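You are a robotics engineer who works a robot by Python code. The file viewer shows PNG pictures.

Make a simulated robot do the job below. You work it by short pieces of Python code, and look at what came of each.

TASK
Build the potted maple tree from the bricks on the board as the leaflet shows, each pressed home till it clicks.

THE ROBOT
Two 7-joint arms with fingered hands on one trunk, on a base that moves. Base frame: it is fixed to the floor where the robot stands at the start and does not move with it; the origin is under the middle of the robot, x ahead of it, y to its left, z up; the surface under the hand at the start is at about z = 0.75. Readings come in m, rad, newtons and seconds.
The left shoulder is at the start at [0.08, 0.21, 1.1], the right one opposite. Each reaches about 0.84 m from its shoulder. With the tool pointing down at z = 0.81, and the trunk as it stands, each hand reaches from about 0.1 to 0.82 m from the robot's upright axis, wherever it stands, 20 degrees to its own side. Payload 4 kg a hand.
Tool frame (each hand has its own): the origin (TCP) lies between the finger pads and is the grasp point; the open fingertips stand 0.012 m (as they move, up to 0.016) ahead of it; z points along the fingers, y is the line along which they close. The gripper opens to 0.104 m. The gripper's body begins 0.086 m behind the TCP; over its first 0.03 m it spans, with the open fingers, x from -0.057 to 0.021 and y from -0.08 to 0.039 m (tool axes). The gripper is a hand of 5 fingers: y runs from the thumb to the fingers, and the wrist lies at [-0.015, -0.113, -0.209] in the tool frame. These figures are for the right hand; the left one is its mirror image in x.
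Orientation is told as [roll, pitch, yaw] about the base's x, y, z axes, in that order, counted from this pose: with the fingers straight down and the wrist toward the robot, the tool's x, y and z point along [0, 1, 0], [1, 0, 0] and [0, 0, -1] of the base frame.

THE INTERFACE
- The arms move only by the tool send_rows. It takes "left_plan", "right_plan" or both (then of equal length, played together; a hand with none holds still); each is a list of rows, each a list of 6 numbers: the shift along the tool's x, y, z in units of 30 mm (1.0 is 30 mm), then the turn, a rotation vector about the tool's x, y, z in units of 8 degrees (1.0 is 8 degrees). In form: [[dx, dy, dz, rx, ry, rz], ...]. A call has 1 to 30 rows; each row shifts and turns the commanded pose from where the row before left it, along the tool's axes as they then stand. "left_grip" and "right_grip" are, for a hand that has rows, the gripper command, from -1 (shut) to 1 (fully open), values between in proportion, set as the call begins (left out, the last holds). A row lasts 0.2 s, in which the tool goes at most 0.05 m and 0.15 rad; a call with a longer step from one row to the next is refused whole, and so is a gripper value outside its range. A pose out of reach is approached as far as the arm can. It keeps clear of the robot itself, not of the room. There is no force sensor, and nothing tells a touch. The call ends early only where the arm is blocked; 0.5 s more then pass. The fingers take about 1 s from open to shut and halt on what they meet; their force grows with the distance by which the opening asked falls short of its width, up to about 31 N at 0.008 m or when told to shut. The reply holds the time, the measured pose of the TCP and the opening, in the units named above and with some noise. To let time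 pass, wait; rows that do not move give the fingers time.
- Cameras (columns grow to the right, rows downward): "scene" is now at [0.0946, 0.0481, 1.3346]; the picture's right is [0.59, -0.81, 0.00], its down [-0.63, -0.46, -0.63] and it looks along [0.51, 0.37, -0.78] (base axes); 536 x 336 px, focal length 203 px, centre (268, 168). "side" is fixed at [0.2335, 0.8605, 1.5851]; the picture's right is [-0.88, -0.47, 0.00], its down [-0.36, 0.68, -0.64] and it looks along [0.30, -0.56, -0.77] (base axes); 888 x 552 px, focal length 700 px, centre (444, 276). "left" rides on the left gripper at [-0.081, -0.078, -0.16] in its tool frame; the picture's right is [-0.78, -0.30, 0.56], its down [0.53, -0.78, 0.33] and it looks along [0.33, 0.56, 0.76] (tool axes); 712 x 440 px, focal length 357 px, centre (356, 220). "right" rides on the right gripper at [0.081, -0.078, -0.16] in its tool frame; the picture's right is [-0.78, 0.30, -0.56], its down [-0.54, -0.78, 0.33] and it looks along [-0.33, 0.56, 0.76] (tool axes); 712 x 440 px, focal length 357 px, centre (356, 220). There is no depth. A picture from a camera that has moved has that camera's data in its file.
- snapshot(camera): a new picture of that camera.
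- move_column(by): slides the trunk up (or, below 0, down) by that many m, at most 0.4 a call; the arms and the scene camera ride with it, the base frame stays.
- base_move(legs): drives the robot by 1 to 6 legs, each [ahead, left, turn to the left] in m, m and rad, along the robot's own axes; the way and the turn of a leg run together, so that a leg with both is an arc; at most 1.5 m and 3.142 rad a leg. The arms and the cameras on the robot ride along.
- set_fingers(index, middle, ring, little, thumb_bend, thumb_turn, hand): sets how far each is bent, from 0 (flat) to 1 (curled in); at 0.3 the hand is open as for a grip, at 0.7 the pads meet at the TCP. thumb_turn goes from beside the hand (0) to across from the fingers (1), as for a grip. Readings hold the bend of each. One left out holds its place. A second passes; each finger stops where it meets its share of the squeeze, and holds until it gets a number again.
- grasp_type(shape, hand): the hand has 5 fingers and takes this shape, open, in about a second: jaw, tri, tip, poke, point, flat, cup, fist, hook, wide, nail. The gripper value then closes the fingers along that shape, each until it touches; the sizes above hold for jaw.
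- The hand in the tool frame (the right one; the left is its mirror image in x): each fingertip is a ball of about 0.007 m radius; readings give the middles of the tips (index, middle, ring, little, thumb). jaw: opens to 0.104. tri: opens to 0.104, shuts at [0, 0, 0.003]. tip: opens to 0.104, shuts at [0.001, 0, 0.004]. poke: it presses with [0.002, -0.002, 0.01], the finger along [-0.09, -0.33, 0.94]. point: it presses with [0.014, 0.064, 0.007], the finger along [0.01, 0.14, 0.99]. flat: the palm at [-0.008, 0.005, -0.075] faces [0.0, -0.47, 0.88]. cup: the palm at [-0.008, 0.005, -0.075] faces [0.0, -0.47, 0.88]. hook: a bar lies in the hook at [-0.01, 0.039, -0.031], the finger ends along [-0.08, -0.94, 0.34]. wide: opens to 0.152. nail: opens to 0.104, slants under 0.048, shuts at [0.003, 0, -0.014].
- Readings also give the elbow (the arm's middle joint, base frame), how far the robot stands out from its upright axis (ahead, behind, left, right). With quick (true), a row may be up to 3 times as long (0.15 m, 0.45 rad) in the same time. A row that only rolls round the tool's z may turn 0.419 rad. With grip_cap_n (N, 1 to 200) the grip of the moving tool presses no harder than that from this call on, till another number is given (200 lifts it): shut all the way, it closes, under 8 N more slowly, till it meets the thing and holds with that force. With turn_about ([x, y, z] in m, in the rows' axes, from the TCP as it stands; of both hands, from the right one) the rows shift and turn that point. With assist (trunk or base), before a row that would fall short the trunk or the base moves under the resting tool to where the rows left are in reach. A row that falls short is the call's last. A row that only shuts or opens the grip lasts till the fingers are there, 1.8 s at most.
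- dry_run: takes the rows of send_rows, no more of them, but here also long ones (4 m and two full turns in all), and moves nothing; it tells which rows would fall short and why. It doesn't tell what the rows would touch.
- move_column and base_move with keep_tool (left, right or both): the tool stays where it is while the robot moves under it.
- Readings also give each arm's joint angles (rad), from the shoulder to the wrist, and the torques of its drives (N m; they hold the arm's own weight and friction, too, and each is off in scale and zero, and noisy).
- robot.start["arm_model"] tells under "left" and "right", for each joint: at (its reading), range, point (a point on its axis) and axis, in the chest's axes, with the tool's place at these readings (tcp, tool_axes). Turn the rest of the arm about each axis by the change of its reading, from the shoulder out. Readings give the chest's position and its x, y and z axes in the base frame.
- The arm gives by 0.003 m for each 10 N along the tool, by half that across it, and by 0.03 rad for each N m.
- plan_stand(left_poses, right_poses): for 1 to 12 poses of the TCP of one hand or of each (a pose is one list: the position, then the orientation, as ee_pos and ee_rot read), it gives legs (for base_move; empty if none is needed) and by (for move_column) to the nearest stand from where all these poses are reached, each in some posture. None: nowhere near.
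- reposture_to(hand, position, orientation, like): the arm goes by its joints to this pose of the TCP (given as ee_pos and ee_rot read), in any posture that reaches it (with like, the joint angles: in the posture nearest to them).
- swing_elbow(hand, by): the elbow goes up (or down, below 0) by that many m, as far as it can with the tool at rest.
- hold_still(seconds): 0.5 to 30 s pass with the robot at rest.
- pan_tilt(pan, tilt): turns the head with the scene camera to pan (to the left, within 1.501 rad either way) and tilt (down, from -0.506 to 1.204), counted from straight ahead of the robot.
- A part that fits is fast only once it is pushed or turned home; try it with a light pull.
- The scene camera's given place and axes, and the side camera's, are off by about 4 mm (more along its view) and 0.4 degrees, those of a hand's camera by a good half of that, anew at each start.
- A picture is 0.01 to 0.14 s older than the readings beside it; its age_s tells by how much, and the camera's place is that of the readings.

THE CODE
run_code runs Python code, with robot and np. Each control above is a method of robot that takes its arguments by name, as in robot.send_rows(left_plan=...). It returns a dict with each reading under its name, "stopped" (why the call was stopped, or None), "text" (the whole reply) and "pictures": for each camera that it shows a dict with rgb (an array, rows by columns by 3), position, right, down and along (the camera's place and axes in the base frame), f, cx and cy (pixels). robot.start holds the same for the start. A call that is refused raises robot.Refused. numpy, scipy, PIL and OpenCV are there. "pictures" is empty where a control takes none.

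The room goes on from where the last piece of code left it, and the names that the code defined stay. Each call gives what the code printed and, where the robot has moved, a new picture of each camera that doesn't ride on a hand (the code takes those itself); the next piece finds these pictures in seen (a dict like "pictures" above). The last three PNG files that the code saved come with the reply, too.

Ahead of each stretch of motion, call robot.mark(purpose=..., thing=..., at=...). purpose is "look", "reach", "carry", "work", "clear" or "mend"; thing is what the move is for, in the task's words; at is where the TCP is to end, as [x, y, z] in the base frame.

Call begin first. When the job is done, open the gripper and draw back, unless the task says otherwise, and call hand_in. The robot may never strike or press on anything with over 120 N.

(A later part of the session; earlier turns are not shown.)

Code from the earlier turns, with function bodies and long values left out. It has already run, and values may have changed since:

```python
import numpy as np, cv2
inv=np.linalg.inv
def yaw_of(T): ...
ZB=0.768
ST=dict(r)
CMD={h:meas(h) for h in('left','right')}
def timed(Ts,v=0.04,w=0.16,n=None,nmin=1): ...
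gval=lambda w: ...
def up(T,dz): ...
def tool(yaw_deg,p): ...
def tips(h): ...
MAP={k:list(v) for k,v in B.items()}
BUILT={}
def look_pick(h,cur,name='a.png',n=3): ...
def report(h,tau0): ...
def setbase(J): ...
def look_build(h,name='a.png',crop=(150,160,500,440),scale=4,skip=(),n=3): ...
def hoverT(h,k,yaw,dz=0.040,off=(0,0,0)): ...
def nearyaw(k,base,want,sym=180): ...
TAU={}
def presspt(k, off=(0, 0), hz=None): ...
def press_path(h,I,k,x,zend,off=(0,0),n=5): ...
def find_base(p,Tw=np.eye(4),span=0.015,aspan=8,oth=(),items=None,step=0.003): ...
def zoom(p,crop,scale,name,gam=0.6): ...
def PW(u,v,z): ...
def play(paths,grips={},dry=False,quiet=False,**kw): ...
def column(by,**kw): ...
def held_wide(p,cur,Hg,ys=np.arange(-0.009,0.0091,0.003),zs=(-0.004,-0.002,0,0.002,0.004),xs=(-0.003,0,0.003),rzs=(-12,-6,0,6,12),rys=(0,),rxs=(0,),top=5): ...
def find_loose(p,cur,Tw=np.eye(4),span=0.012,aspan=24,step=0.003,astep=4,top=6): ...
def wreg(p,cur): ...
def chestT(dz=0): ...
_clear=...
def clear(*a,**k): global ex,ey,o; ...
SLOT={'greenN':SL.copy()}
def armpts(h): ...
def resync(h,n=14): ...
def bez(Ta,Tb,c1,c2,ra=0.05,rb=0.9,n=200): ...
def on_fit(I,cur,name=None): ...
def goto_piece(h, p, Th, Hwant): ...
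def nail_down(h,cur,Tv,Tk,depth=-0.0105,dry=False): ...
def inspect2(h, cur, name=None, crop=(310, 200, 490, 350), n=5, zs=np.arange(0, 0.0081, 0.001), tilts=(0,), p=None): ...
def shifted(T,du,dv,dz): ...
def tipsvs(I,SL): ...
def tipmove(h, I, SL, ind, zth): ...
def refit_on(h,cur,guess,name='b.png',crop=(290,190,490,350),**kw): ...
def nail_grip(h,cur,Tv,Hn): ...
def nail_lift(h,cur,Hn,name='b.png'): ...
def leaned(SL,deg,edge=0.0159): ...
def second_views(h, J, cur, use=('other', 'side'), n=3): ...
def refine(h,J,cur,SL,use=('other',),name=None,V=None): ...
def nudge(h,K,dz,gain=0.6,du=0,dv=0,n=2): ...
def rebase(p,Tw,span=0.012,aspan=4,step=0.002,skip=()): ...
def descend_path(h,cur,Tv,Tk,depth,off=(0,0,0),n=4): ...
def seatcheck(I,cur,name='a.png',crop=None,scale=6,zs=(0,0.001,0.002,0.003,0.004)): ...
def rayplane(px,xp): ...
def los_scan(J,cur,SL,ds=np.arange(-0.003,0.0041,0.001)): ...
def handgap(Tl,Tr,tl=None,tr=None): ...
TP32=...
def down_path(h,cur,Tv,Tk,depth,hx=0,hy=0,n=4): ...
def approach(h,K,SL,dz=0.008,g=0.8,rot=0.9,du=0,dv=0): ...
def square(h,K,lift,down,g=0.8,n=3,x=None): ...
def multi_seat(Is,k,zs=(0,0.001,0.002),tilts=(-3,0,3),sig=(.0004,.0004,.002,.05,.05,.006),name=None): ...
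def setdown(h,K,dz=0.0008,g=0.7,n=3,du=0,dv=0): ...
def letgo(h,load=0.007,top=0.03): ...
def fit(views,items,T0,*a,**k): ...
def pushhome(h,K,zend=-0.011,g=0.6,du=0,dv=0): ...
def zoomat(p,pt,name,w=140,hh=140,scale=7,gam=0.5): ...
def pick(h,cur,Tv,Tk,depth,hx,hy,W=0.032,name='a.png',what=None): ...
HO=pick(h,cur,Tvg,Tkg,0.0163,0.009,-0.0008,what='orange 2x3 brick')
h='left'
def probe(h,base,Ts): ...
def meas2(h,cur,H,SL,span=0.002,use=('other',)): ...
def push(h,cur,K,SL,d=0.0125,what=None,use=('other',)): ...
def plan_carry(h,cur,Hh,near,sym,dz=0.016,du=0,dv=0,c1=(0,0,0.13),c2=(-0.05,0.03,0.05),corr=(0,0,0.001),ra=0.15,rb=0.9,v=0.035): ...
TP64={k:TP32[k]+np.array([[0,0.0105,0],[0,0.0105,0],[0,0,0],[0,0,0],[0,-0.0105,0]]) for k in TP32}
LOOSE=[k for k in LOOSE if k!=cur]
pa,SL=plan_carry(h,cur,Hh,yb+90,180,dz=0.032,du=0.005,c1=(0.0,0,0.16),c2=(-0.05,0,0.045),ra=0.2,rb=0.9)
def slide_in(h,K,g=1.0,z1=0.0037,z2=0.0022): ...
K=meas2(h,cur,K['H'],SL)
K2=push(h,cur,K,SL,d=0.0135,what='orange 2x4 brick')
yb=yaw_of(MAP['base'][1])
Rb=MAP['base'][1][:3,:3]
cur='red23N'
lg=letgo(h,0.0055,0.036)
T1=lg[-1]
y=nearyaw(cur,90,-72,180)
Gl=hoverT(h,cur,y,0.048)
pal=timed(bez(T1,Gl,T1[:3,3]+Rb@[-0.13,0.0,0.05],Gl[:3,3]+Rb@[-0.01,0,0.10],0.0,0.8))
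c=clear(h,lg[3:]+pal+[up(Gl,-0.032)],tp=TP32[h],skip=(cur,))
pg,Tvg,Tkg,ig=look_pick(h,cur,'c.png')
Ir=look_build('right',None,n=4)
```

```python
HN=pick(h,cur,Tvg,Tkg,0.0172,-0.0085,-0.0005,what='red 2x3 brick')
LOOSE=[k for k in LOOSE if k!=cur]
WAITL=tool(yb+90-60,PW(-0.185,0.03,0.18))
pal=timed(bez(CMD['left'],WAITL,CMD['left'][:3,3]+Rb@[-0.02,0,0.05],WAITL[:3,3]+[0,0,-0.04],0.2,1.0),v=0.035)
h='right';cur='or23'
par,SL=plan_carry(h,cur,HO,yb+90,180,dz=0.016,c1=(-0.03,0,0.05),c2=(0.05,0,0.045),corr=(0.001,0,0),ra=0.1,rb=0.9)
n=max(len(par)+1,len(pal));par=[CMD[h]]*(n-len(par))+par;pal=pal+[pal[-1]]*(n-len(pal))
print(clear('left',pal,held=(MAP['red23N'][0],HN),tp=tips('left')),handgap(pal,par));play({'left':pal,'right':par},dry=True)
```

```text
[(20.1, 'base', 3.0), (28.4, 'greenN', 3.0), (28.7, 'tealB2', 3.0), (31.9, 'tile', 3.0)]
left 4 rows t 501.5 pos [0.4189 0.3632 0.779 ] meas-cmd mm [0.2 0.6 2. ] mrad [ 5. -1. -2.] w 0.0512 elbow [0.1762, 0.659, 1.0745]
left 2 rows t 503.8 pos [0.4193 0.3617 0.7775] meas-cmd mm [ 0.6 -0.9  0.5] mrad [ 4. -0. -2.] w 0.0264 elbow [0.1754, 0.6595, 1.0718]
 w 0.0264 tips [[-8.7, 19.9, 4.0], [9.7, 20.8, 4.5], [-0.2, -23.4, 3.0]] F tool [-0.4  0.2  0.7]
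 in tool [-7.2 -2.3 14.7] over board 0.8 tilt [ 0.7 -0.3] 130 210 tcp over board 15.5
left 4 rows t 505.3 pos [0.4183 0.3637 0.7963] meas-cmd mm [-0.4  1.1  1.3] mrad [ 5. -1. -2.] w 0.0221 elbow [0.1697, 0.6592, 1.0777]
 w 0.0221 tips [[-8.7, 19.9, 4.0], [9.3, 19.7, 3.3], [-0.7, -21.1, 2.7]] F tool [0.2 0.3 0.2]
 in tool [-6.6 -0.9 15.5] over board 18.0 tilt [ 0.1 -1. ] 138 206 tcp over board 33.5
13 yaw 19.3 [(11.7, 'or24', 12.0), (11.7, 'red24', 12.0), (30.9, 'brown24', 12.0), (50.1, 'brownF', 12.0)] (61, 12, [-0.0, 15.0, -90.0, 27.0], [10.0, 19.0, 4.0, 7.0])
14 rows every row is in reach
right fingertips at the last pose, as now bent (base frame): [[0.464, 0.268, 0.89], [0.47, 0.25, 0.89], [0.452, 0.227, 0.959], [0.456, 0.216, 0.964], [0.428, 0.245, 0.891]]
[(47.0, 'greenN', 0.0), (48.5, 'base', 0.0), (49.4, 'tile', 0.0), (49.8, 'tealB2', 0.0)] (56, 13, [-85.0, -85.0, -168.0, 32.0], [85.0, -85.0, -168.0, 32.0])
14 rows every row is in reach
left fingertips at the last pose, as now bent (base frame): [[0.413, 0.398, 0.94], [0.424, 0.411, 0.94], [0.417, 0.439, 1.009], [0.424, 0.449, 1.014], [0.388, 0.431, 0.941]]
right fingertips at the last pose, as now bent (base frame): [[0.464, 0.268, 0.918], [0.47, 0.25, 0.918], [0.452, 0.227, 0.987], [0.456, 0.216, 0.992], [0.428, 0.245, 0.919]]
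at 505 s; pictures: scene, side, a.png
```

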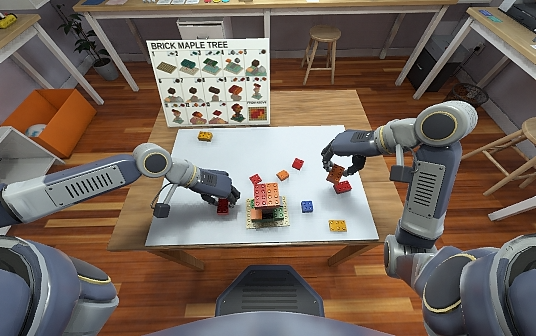

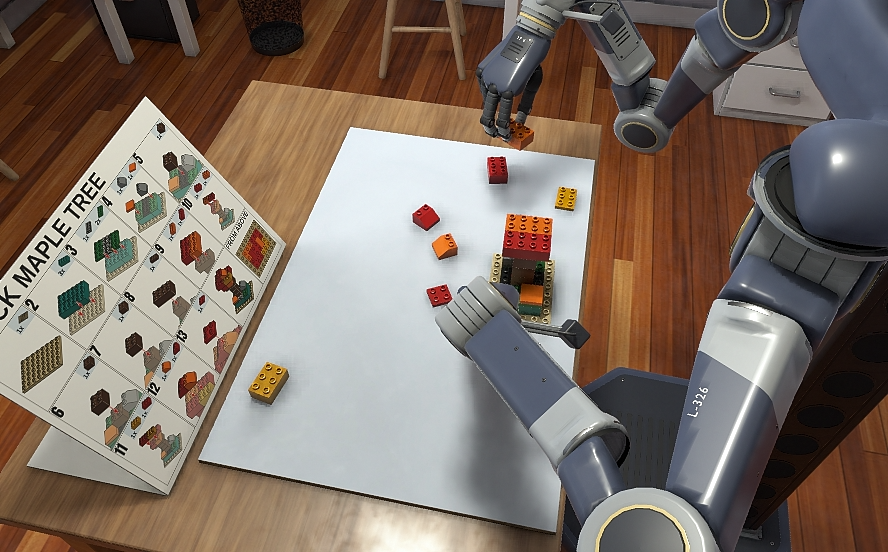

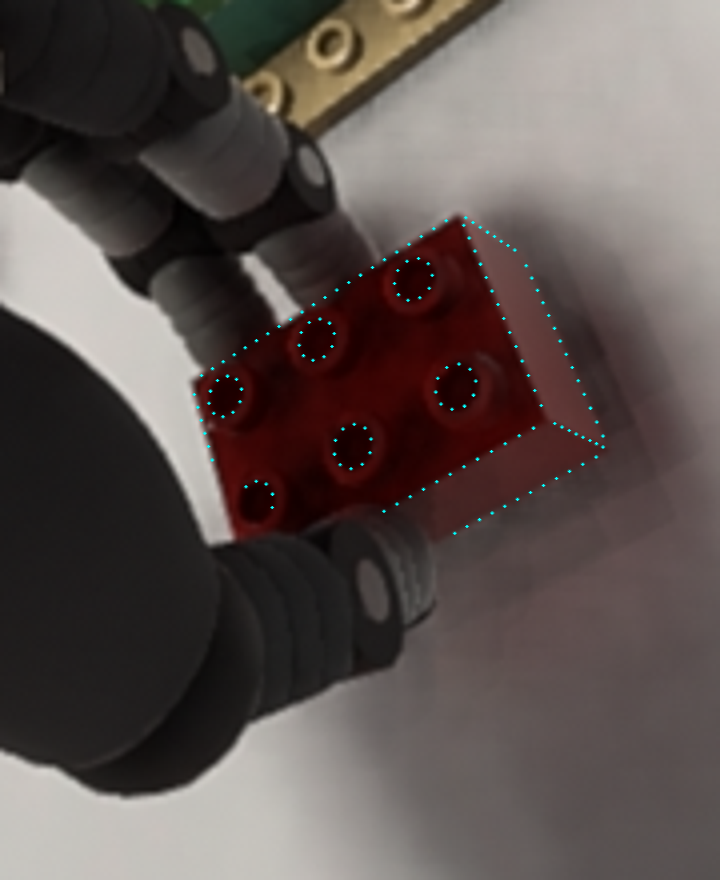

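```python
robot.mark(purpose='carry',thing='orange 2x3 brick',at=par[-1][:3,3].tolist())
play({'left':pal,'right':par})
K=meas2(h,cur,HO,SL,span=0.004)
```

```text
left 14 rows t 509.2 pos [0.4052 0.4171 0.9457] meas-cmd mm [ 1.3 -0.6  3. ] mrad [ 1. -1.  3.] w 0.0229 elbow [0.0697, 0.6523, 1.1975]
right 14 rows t 509.2 pos [0.4486 0.2532 0.9228] meas-cmd mm [ 0.9  0.  -0.1] mrad [-2.  5.  4.] w 0.0234 elbow [0.5414, -0.0162, 1.0622]
  world [-0.27  0.71 -0.53  0.19  0.21 -1.01] 443 639 0.26 sd [0.32 0.3  0.38 1.02 2.17 0.69]
  build [-0.05  0.24  0.31 -1.21  0.86 -2.79] 873 1340 0.33 sd [0.09 0.07 0.31 0.79 1.04 1.22]
  held [  0.19  -0.48  -0.06   5.13  14.75 -15.62] 149 220 0.23 sd [ 0.2   0.27  0.51 10.34  7.9   5.44]
  in tool [ 8.9 -2.  16.3] [ 0.29  0.85 -0.89]
held vs seat (u,v,z mm; deg): [-0.08 -1.22 15.93] [ 0.11  0.84 -0.45]
   other [-0.  -0.4 -0.8  2.2 -1.7  0.1] 1083 build [-0.   0.   0.   0.1 -0.   0.3] 774 1244
   [(-3, 284), (-2, 285), (-1, 287), (0, 289), (1, 294), (2, 291), (3, 289), (4, 283)]
  multi 294 448 sd [0.14 0.16 0.25 8.28 5.83 4.85] in tool [ 8.7 -1.9 16.7]
held vs seat (u,v,z mm; deg): [ 0.12 -1.04 15.51] [ 0.16  0.52 -0.44]
  =>  [ 0.05 -1.1  15.65] [ 0.14  0.63 -0.45] meas-cmd [ 0.9  0.  -0.1]
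at 509 s; pictures: scene, side
```

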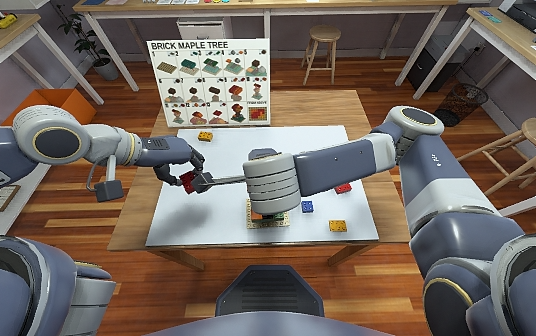

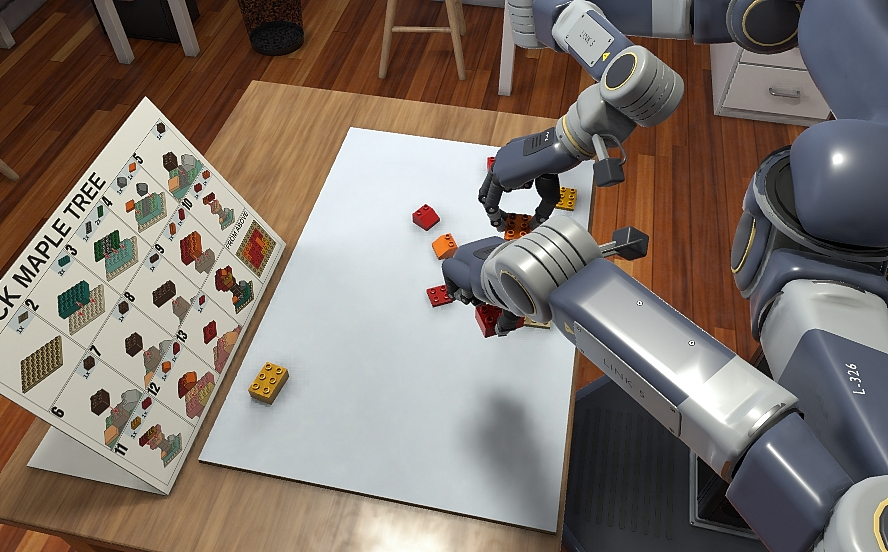

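```python
import inspect as _ins
pa=approach(h,K,SL,dz=0.006,g=0.8,rot=0.8)
robot.mark(purpose='carry',thing='orange 2x3 brick',at=pa[-1][:3,3].tolist())
play({h:pa}); TAU[h]=ST[h+'_joint torques']
K=meas2(h,cur,K['H'],SL)
```

```text
right 3 rows t 510.3 pos [0.4507 0.2539 0.9124] meas-cmd mm [ 2.3  0.2 -1. ] mrad [-4.  1.  1.] w 0.0234 elbow [0.548, -0.0185, 1.0841]
  world [ 0.64  1.   -1.04 -0.84  0.17 -0.02] 392 540 0.24 sd [0.31 0.29 0.38 1.04 2.25 0.7 ]
  build [-0.13  0.25  0.26 -1.26  0.92 -3.44] 847 1340 0.32 sd [0.08 0.06 0.29 0.77 1.03 1.19]
  held [-0.14 -0.15  0.4  -0.26  6.17 -0.25] 147 220 0.24 sd [ 0.2   0.28  0.53 10.17  8.02  5.46]
  in tool [ 8.9 -2.  16.3] [-0.02  0.35 -0.01]
held vs seat (u,v,z mm; deg): [0.6  0.97 6.47] [ 0.04  0.3  -0.44]
   other [ 0.  -0.4 -0.8  1.8 -1.1  0.5] 1053 build [-0.   0.1  0.   0.1  0.   0.6] 780 1223
   [(-3, 272), (-2, 276), (-1, 280), (0, 284), (1, 288), (2, 288), (3, 286), (4, 284)]
  multi 288 447 sd [0.14 0.17 0.27 8.44 6.21 4.92] in tool [ 8.7 -1.8 16.9]
held vs seat (u,v,z mm; deg): [0.81 1.22 5.93] [ 0.24  0.08 -0.42]
  =>  [0.74 1.14 6.11] [ 0.17  0.16 -0.43] meas-cmd [ 2.3  0.2 -1. ]
at 510 s; pictures: scene, side
```

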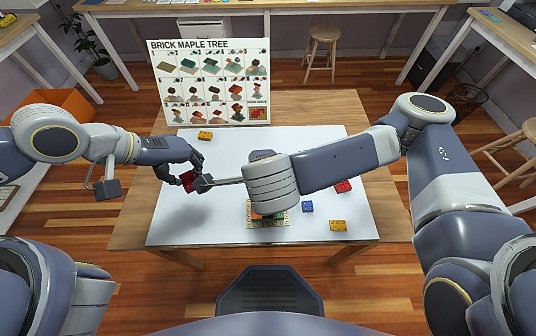

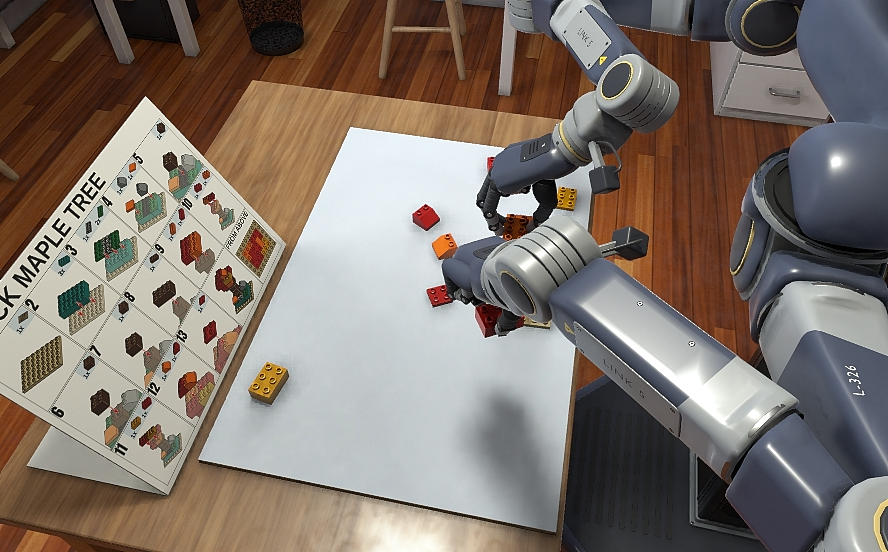

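```python
pa=slide_in(h,K,0.95)
robot.mark(purpose='carry',thing='orange 2x3 brick',at=pa[-1][:3,3].tolist())
play({h:pa})
K=meas2(h,cur,K['H'],SL); report(h,TAU[h])
```

```text
right 5 rows t 511.7 pos [0.4494 0.2539 0.9105] meas-cmd mm [ 2.2 -0.2  1. ] mrad [-3. -1. -0.] w 0.0237 elbow [0.5552, -0.0193, 1.1199]
  world [-1.38  1.03 -0.51  1.59  0.32 -0.08] 369 509 0.25 sd [0.31 0.3  0.39 1.15 2.29 0.73]
  build [-0.16  0.34  0.32 -0.85  0.82 -5.38] 876 1344 0.32 sd [0.08 0.06 0.28 0.77 1.04 1.22]
  held [-0.26 -0.15  0.69 -2.46  8.95 -1.2 ] 149 221 0.25 sd [ 0.2   0.28  0.53 10.2   7.98  5.39]
  in tool [ 9.  -1.9 16.2] [-0.14  0.51 -0.07]
held vs seat (u,v,z mm; deg): [-0.31 -0.32  3.57] [0.15 0.55 0.11]
   other [ 0.2 -0.3 -0.7  1.2 -1.   0.4] 1014 build [-0.   0.1  0.   0.1  0.   0.8] 739 1197
   [(-3, 279), (-2, 288), (-1, 290), (0, 290), (1, 288), (2, 291), (3, 286), (4, 277)]
  multi 291 448 sd [0.14 0.16 0.26 8.42 6.05 4.93] in tool [ 8.8 -1.7 16.6]
held vs seat (u,v,z mm; deg): [-0.11 -0.09  3.12] [0.32 0.38 0.2 ]
  =>  [-0.17 -0.17  3.27] [0.26 0.44 0.17] meas-cmd [ 2.2 -0.2  1. ]
 w 0.0237 tips [[9.6, 19.0, 3.8], [-8.3, 18.8, 4.9], [-0.1, -21.8, 2.7]] F tool [ 0.1 -0.7 -4.5]
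at 512 s; pictures: scene, side
```

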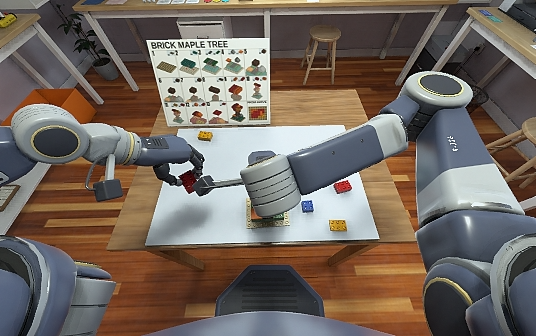

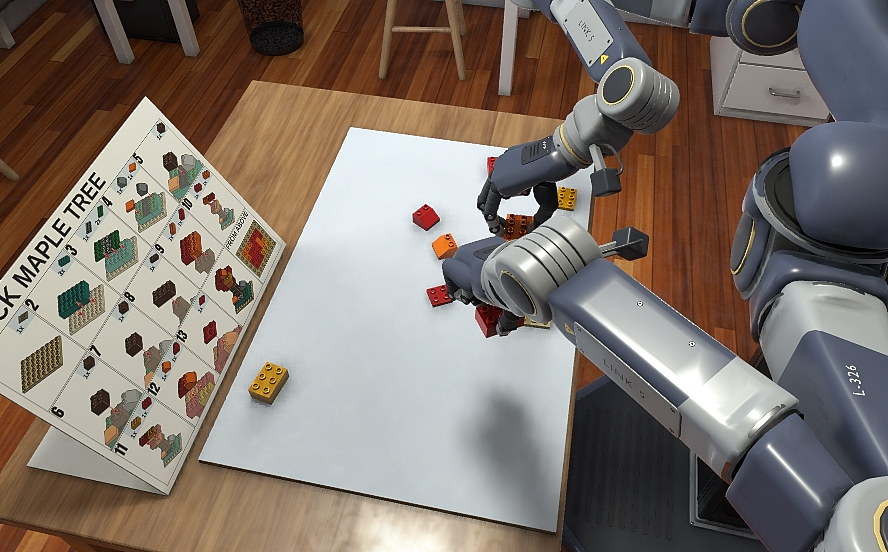

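```python
K2=push(h,cur,K,SL,d=0.0125,what='orange 2x3 brick')
```

```text
right 4 rows t 512.8 pos [0.4489 0.2535 0.9045] meas-cmd mm [ 1.7 -0.6  7.5] mrad [ 4. -3.  1.] w 0.0235 elbow [0.5544, -0.0196, 1.1193]
F [ 0.4 -3.9 22.3] w 0.0235
  world [-0.37 -0.64 -0.64  0.4  -0.18  0.06] 342 476 0.23 sd [0.3  0.29 0.38 1.13 2.3  0.78]
  build [-0.02  0.04  0.   -2.79 -3.84 -0.52] 832 1326 0.31 sd [0.08 0.07 0.27 0.8  1.06 1.25]
  held [ -0.12  -0.41  -0.04 -13.75 -13.13  -0.78] 143 219 0.26 sd [ 0.22  0.3   0.56 10.36  8.14  5.59]
  in tool [ 8.8 -2.3 14.6] [-0.79 -0.75 -0.04]
held vs seat (u,v,z mm; deg): [-0.49 -0.34  0.38] [-0.03  0.17  0.23]
   other [ 0.2 -0.8 -1.5  2.1  1.2  0.3] 987 build [-0.   0.   0.   0.1 -0.   0.6] 710 1164
   [(-3, 271), (-2, 276), (-1, 283), (0, 287), (1, 288), (2, 286), (3, 282), (4, 279)]
  multi 288 447 sd [0.15 0.17 0.27 8.58 6.29 4.88] in tool [ 8.6 -2.  15.1]
held vs seat (u,v,z mm; deg): [-0.26 -0.02 -0.07] [ 0.18 -0.21  0.3 ]
  =>  [-0.33 -0.12  0.08] [ 0.11 -0.08  0.28] meas-cmd [ 1.7 -0.6  7.5]
at 513 s; pictures: scene, side, a.png, b.png
```

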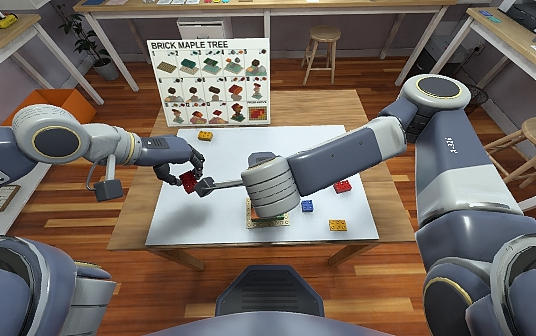

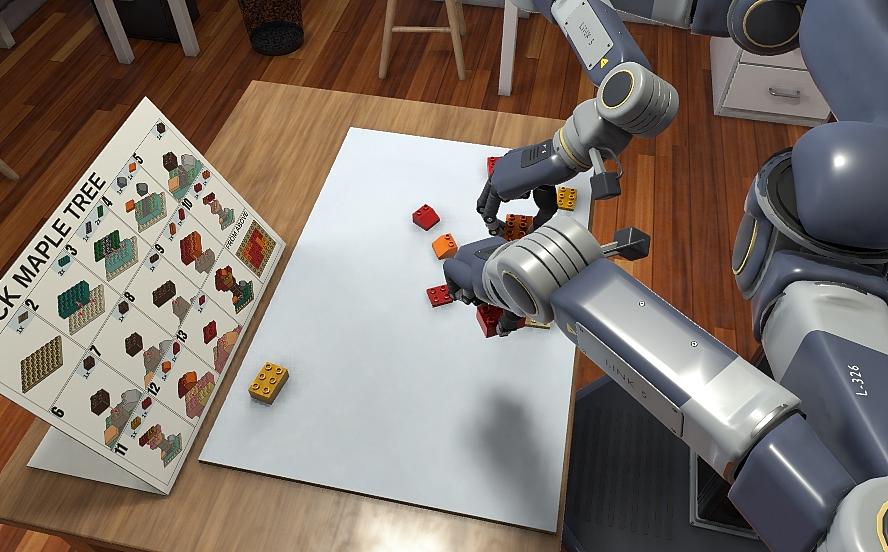

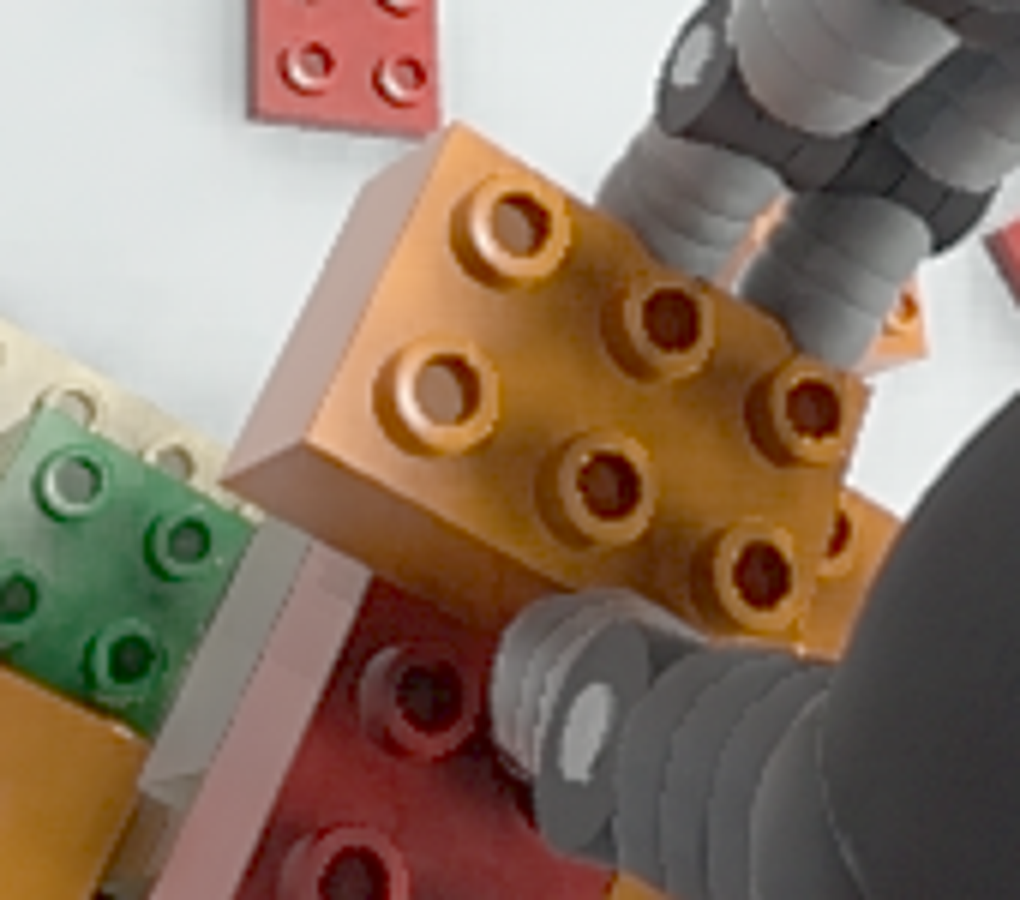

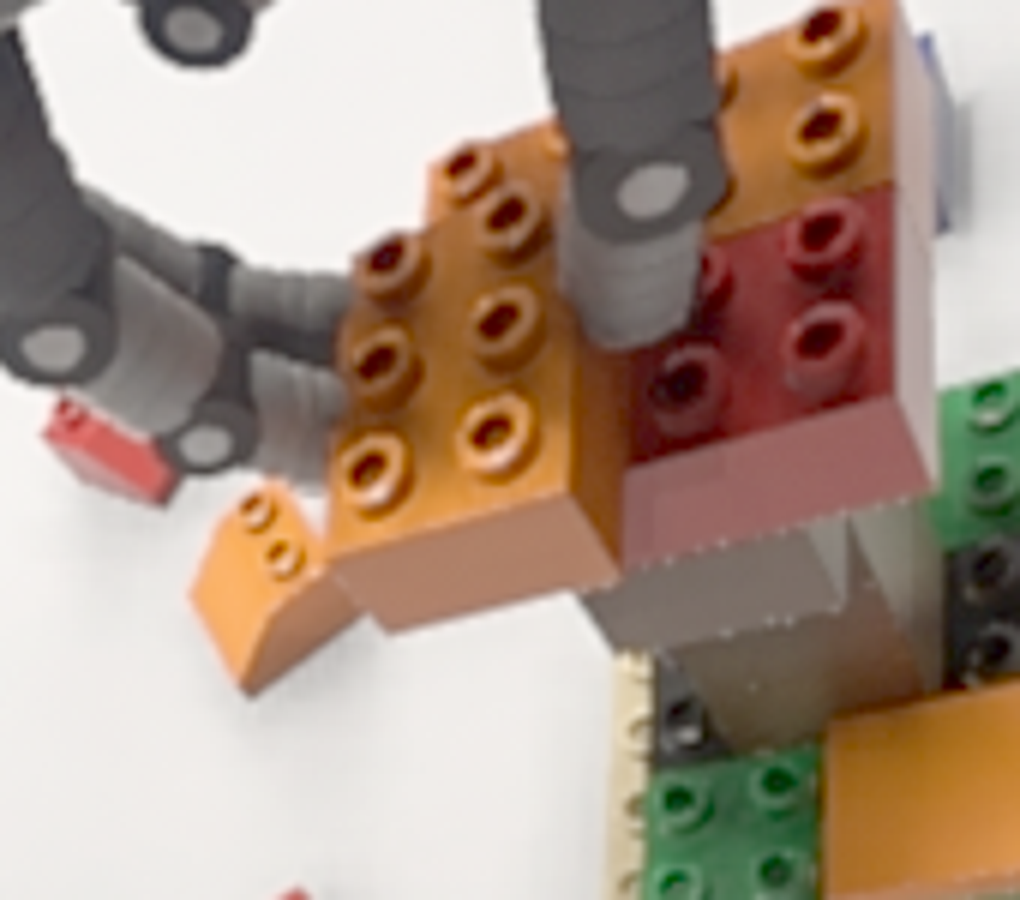

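```python
setbase(K2);BUILT[cur]=SL.copy()
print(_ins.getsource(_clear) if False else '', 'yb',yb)
Rb=MAP['base'][1][:3,:3]
lg=letgo('right',0.0075,0.030)
yw=nearyaw('red23R',0,yb+90+102,180);print('psi',yw-yb-90)
Hv=hoverT('right','red23R',yw,0.048)
tr=timed(bez(lg[-1],Hv,lg[-1][:3,3]+Rb@np.array([0.02,0,0.05]),Hv[:3,3]+Rb@np.array([-0.02,0,0.12]),0.1,0.9),v=0.04)
print(len(tr),clear('right',tr),handgap([CMD['left']]*len(tr),tr))
play({'right':lg+tr},dry=True)
print(np.round(inv(MAP['base'][1])@Hv,3))
```

```text
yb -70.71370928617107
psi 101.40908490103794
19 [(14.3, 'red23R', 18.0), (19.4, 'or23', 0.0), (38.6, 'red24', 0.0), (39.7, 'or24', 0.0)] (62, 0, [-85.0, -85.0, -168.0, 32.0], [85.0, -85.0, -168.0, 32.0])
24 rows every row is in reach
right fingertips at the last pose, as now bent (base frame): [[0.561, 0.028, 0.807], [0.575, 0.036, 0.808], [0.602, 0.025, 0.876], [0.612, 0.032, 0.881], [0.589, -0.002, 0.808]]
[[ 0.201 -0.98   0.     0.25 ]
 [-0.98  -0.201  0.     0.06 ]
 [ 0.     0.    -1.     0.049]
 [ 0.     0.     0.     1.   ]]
at 513 s; pictures: scene, side
```

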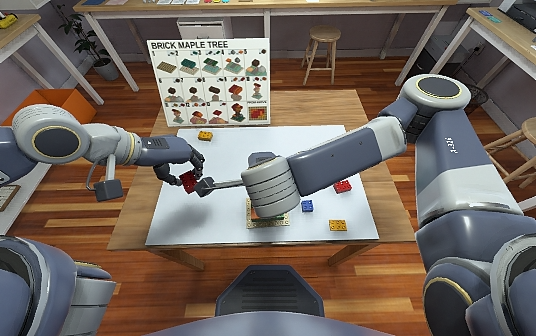

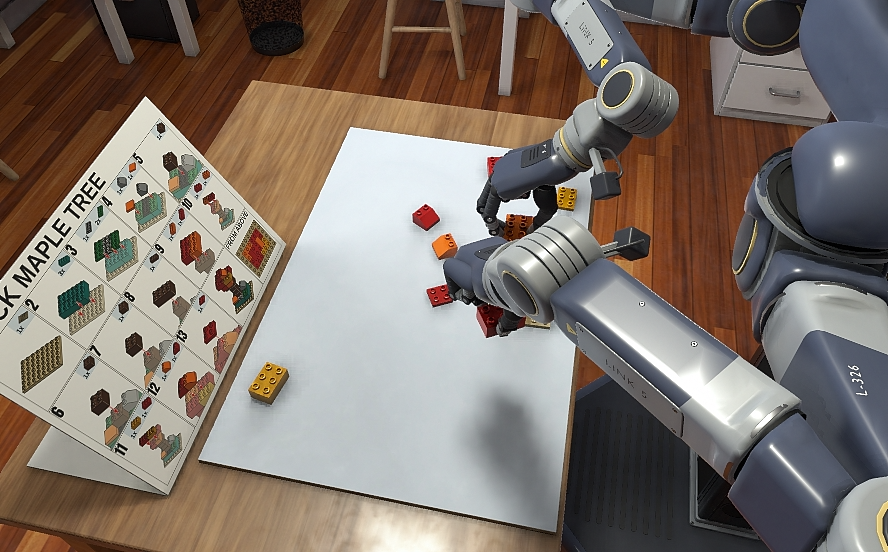

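```python
robot.mark(purpose='clear',thing='orange 2x3 brick',at=lg[-1][:3,3].tolist())
play({'right':lg},{'right':gval(0.046)})
robot.mark(purpose='reach',thing='second red 2x3 brick',at=tr[-1][:3,3].tolist())
play({'right':tr},{'right':gval(0.068)})
Ir=look_build('left',None);multi_seat([Ir],'or23',zs=(0,0.001),tilts=(-2,2))
print(type(Ir),Ir.keys() if hasattr(Ir,'keys') else len(Ir))
zoomat(Ir['p'],(Ir['Tb']@SLOT['or23'])[:3,3],'b.png',170,150,6)
pg,Tvg,Tkg,ig=look_pick('right','red23R','c.png')
```

```text
right 5 rows t 514.3 pos [0.4481 0.252  0.9347] meas-cmd mm [ 0.9 -2.1  0.2] mrad [-3.  2.  2.] w 0.046 elbow [0.5524, -0.0159, 1.1539]
right 19 rows t 519.1 pos [0.5773 0.014  0.8112] meas-cmd mm [ 0.9 -3.2 -0.2] mrad [-1.  4. -3.] w 0.0664 elbow [0.4174, -0.2693, 1.0419]
  world [ 0.1  0.  -0.9  0.2  0.4  1.8] 375 build [-0.4 -0.   0.2  1.2 -1.1  2.1] 1222 1924
   or23 (174, [0.03, -0.04, 0.15], [0.2, -0.5, 0.0]) of 252
   or23 (173, [0.04, -0.08, 0.12], [-0.0, -0.5, 0.1]) of 252
   or23 (172, [-0.02, -0.06, 0.23], [0.2, -0.5, 0.0]) of 252
<class 'dict'> dict_keys(['p', 'Tw', 'Tb', 'Tv'])
world [ 0.26  0.49 -1.03 -0.49  0.67 -1.35] 1417 2092 0.29
brick [-0.11 -0.13  0.01 -0.15 -0.1  -8.39] 190 252 0.19 sd [0.11 0.11 0.19 1.95 1.95 4.5 ]
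vis-cmd [ 1.1 -2.7  0.1] [-2.4  2.8 -2.9] brick in tool [-2.1  1.9 48.8]
at 519 s; pictures: scene, side, b.png, c.png
```

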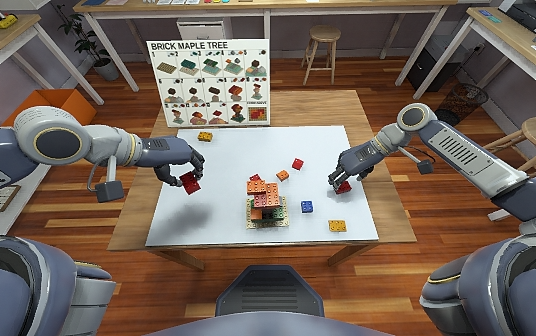

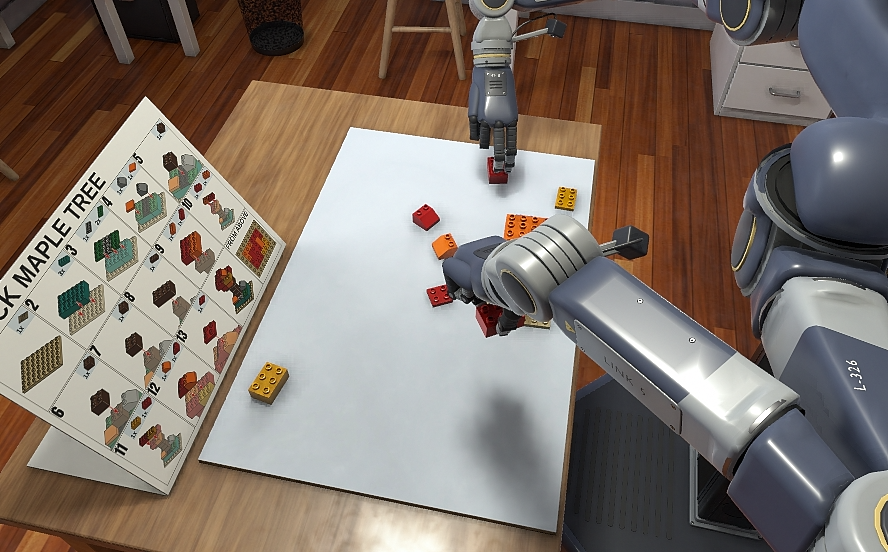

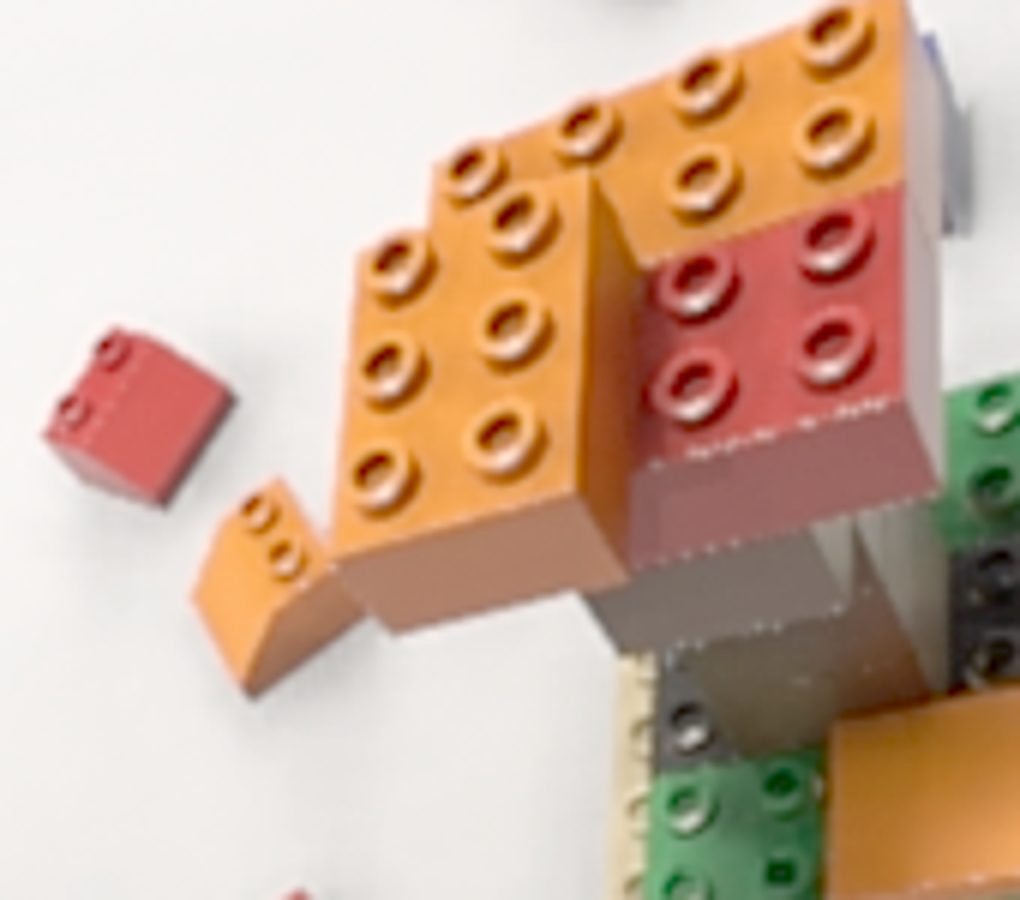

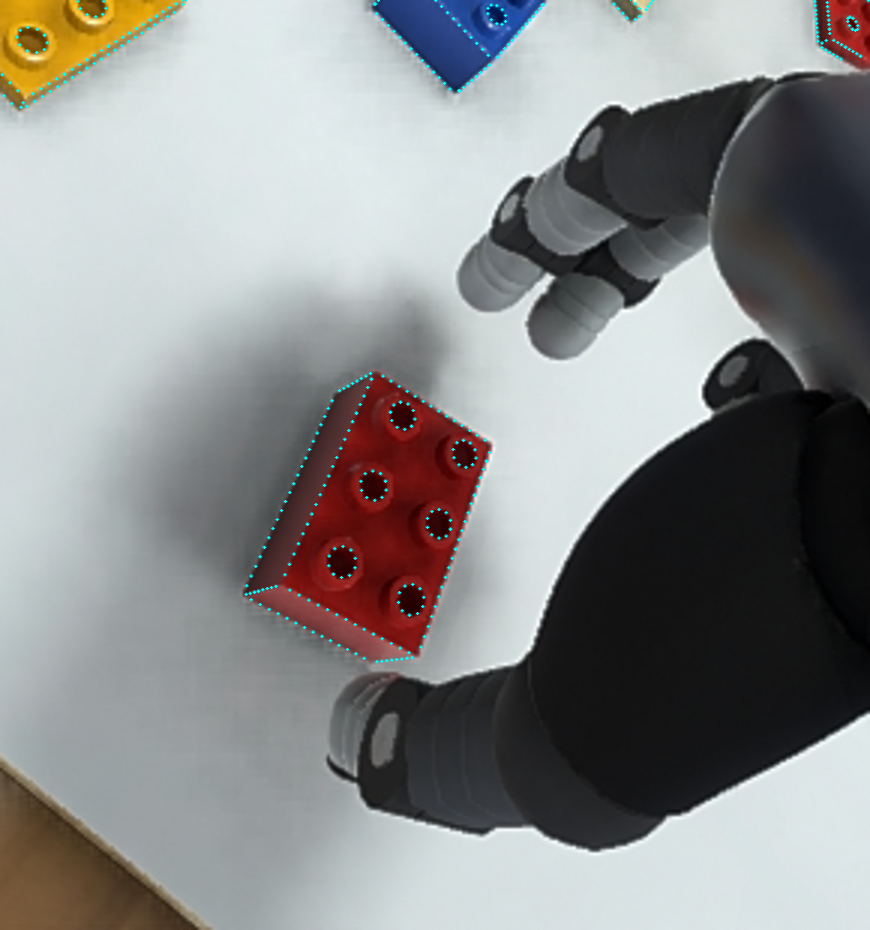

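```python
robot.mark(purpose='reach',thing='second red 2x3 brick',at=np.r_[Tkg[:2,3],ZB+0.0165].tolist())
HR=pick('right','red23R',Tvg,Tkg,0.0165,0.0,-0.0015,W=0.048,what='second red 2x3 brick')
```

```text
[(56.6, 'blue', 3.0), (79.8, 'yelR', 3.0), (96.2, 'rslope', 3.0), (119.2, 'oslope', 3.0)]
right 4 rows t 520.2 pos [0.5783 0.0196 0.7786] meas-cmd mm [ 2.  -1.5 -0.5] mrad [0. 1. 1.] w 0.0664 elbow [0.4199, -0.2653, 1.0257]
right 2 rows t 521.7 pos [0.5792 0.0202 0.7808] meas-cmd mm [ 2.9 -0.9  1.7] mrad [0. 1. 1.] w 0.0427 elbow [0.4199, -0.2653, 1.0257]
 w 0.0427 tips [[8.4, 29.1, 3.7], [-7.8, 29.0, 3.5], [0.0, -27.6, 3.0]] F tool [-0.2  0.1 -0.6]
 in tool [ 3.   0.5 17.7] over board -0.1 tilt [-0.1 -0.4] 159 224 tcp over board 17.6
right 4 rows t 523.2 pos [0.5773 0.019  0.7972] meas-cmd mm [ 1.  -2.1  0.1] mrad [-2. -0.  1.] w 0.0394 elbow [0.4173, -0.2682, 1.0331]
 w 0.0394 tips [[8.4, 29.1, 3.7], [-9.2, 29.2, 3.7], [0.0, -27.6, 3.0]] F tool [-0.  -0.3 -0.2]
 in tool [ 3.2  0.1 17.6] over board 17.0 tilt [ 0.2 -0.6] 158 224 tcp over board 34.6
at 523 s; pictures: scene, side, a.png
```

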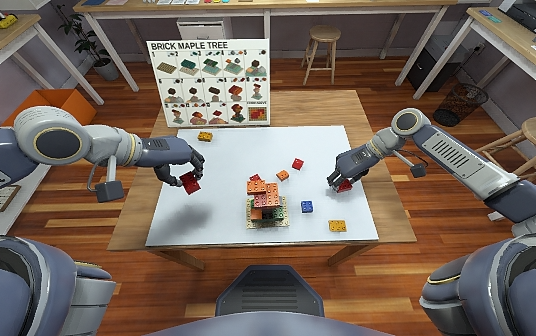

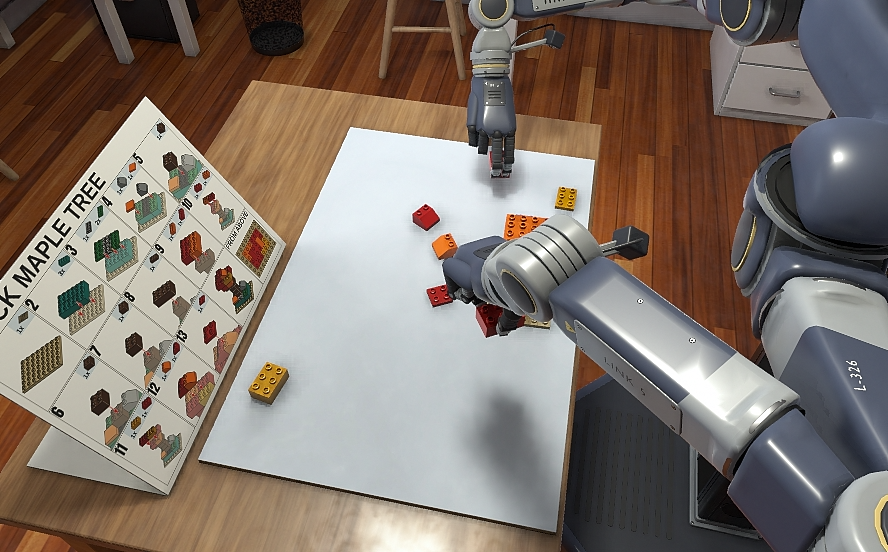

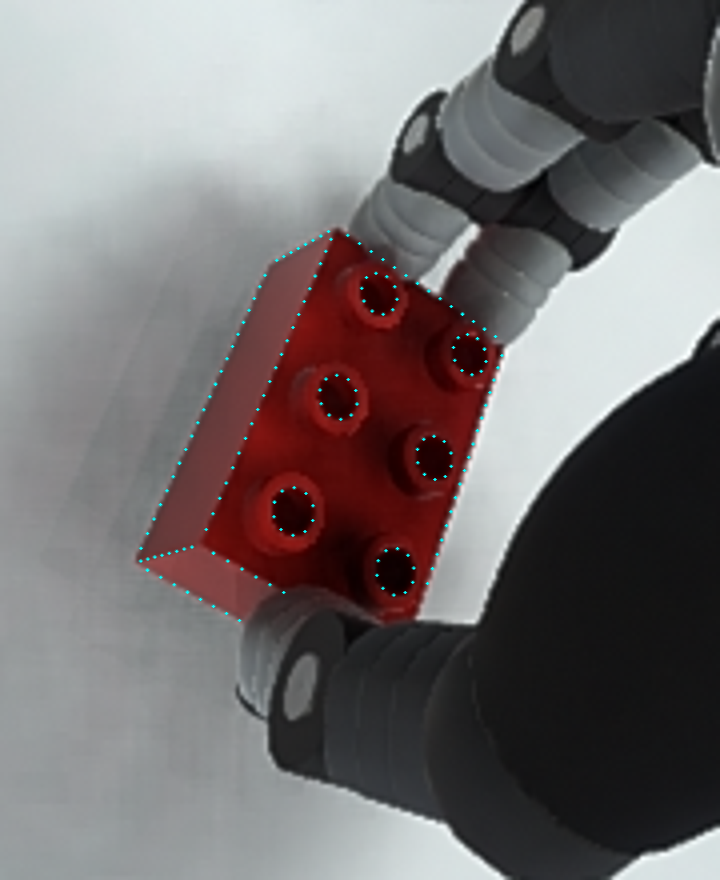

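```python
LOOSE.remove('red23R')
h='left';cur='red23N'
pal,SL=plan_carry(h,cur,HN,yb+90,180,dz=0.032,du=0.005,dv=0,c1=(0.05,0,0.025),c2=(-0.03,0,0.035),corr=(0.001,-0.0005,0.002),ra=0.05,rb=0.85)
WR=tool(yb+90+60,PW(0.19,0.04,0.17))
par=timed(bez(CMD['right'],WR,CMD['right'][:3,3]+[0,0,0.07],WR[:3,3]+Rb@np.array([0.03,0,-0.02])),n=len(pal))
print(len(pal),len(par),handgap(pal,par),clear('right',par,held=(MAP['red23R'][0],HR),tp=tips('right')))
play({'left':pal,'right':par},dry=True)
```

```text
13 yaw 19.8 [(8.1, 'or23', 12.0), (25.7, 'or24', 12.0), (26.2, 'red24', 12.0), (44.9, 'brown24', 12.0)] (173, 12, [-9.0, 22.0, 3.0, 7.0], [-33.0, 15.0, -90.0, 27.0])
14 rows every row is in reach
left fingertips at the last pose, as now bent (base frame): [[0.48, 0.217, 0.889], [0.475, 0.233, 0.889], [0.446, 0.24, 0.958], [0.441, 0.251, 0.963], [0.439, 0.21, 0.889]]
13 13 (49, 12, [-85.0, -85.0, -168.0, 32.0], [85.0, -85.0, -168.0, 32.0]) [(72.2, 'blue', 0.0), (84.5, 'yelR', 0.0), (108.2, 'rslope', 0.0), (124.1, 'or24', 12.0)]
13 rows every row is in reach
left fingertips at the last pose, as now bent (base frame): [[0.48, 0.216, 0.933], [0.475, 0.232, 0.933], [0.446, 0.24, 1.002], [0.441, 0.251, 1.007], [0.439, 0.21, 0.933]]
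right fingertips at the last pose, as now bent (base frame): [[0.536, 0.097, 0.928], [0.553, 0.094, 0.928], [0.563, 0.059, 0.997], [0.574, 0.054, 1.002], [0.534, 0.04, 0.929]]
at 523 s; pictures: scene, side
```

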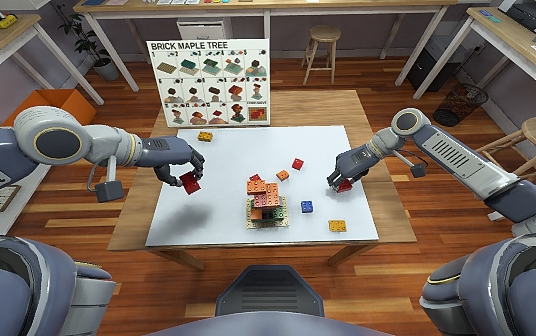

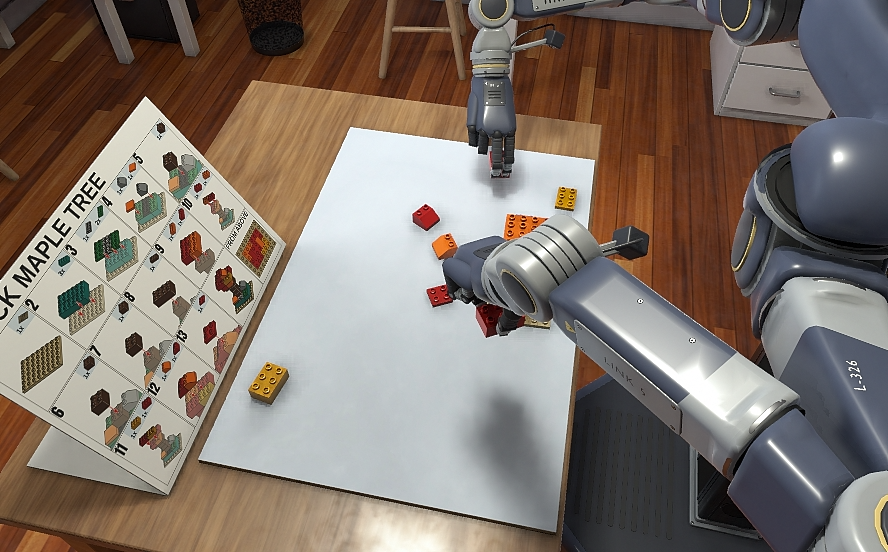

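```python
robot.mark(purpose='carry',thing='first red 2x3 brick',at=pal[-1][:3,3].tolist())
play({'left':pal,'right':par})
K=meas2(h,cur,HN,SL,span=0.004)
zoomat(K['p'],(K['Tb']@SL)[:3,3]+[0,0,0.02],'a.png',200,170,5)
zoomat(K['V'][0],(K['Tb']@SL)[:3,3]+[0,0,0.02],'b.png',200,170,5)
```

```text
left 13 rows t 527.4 pos [0.4596 0.2188 0.9366] meas-cmd mm [0.  0.5 0.4] mrad [6. 5. 1.] w 0.0228 elbow [0.4188, 0.4772, 1.2012]
right 13 rows t 527.4 pos [0.5395 0.0679 0.9331] meas-cmd mm [1.9 0.7 0.4] mrad [ 0.  2. -1.] w 0.0393 elbow [0.3791, -0.307, 1.1052]
  world [ 0.09  0.13 -0.39 -0.36  0.92  2.9 ] 357 501 0.28 sd [0.44 0.54 0.67 3.21 2.98 1.02]
  build [-0.33  0.03  0.05 -1.42 -0.32  1.18] 884 1436 0.31 sd [0.1  0.08 0.31 0.87 1.18 1.4 ]
  held [ -0.27   1.4   -0.59   5.3   12.79 -17.92] 135 209 0.23 sd [ 0.25  0.36  0.64 11.93  9.17  6.38]
  in tool [-6.2 -1.5 16.1] [ 0.3   0.73 -1.03]
held vs seat (u,v,z mm; deg): [ 3.38 -2.   30.39] [ 0.37  1.17 -1.1 ]
   other [ 0.5  0.2  0.5 -0.9 -1.4  0.3] 1423 build [ 0.   0.   0.  -0.1 -0.   1.2] 991 1452
   [(-3, 217), (-2, 228), (-1, 263), (0, 261), (1, 260), (2, 257), (3, 254), (4, 255)]
  multi 263 406 sd [0.14 0.16 0.27 8.48 6.72 5.06] in tool [-6.1 -1.6 16.2]
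held vs seat (u,v,z mm; deg): [ 3.32 -2.1  30.27] [ 0.28  1.47 -1.08]
  =>  [ 3.34 -2.07 30.31] [ 0.31  1.37 -1.09] meas-cmd [0.  0.5 0.4]
at 527 s; pictures: scene, side, a.png, b.png
```

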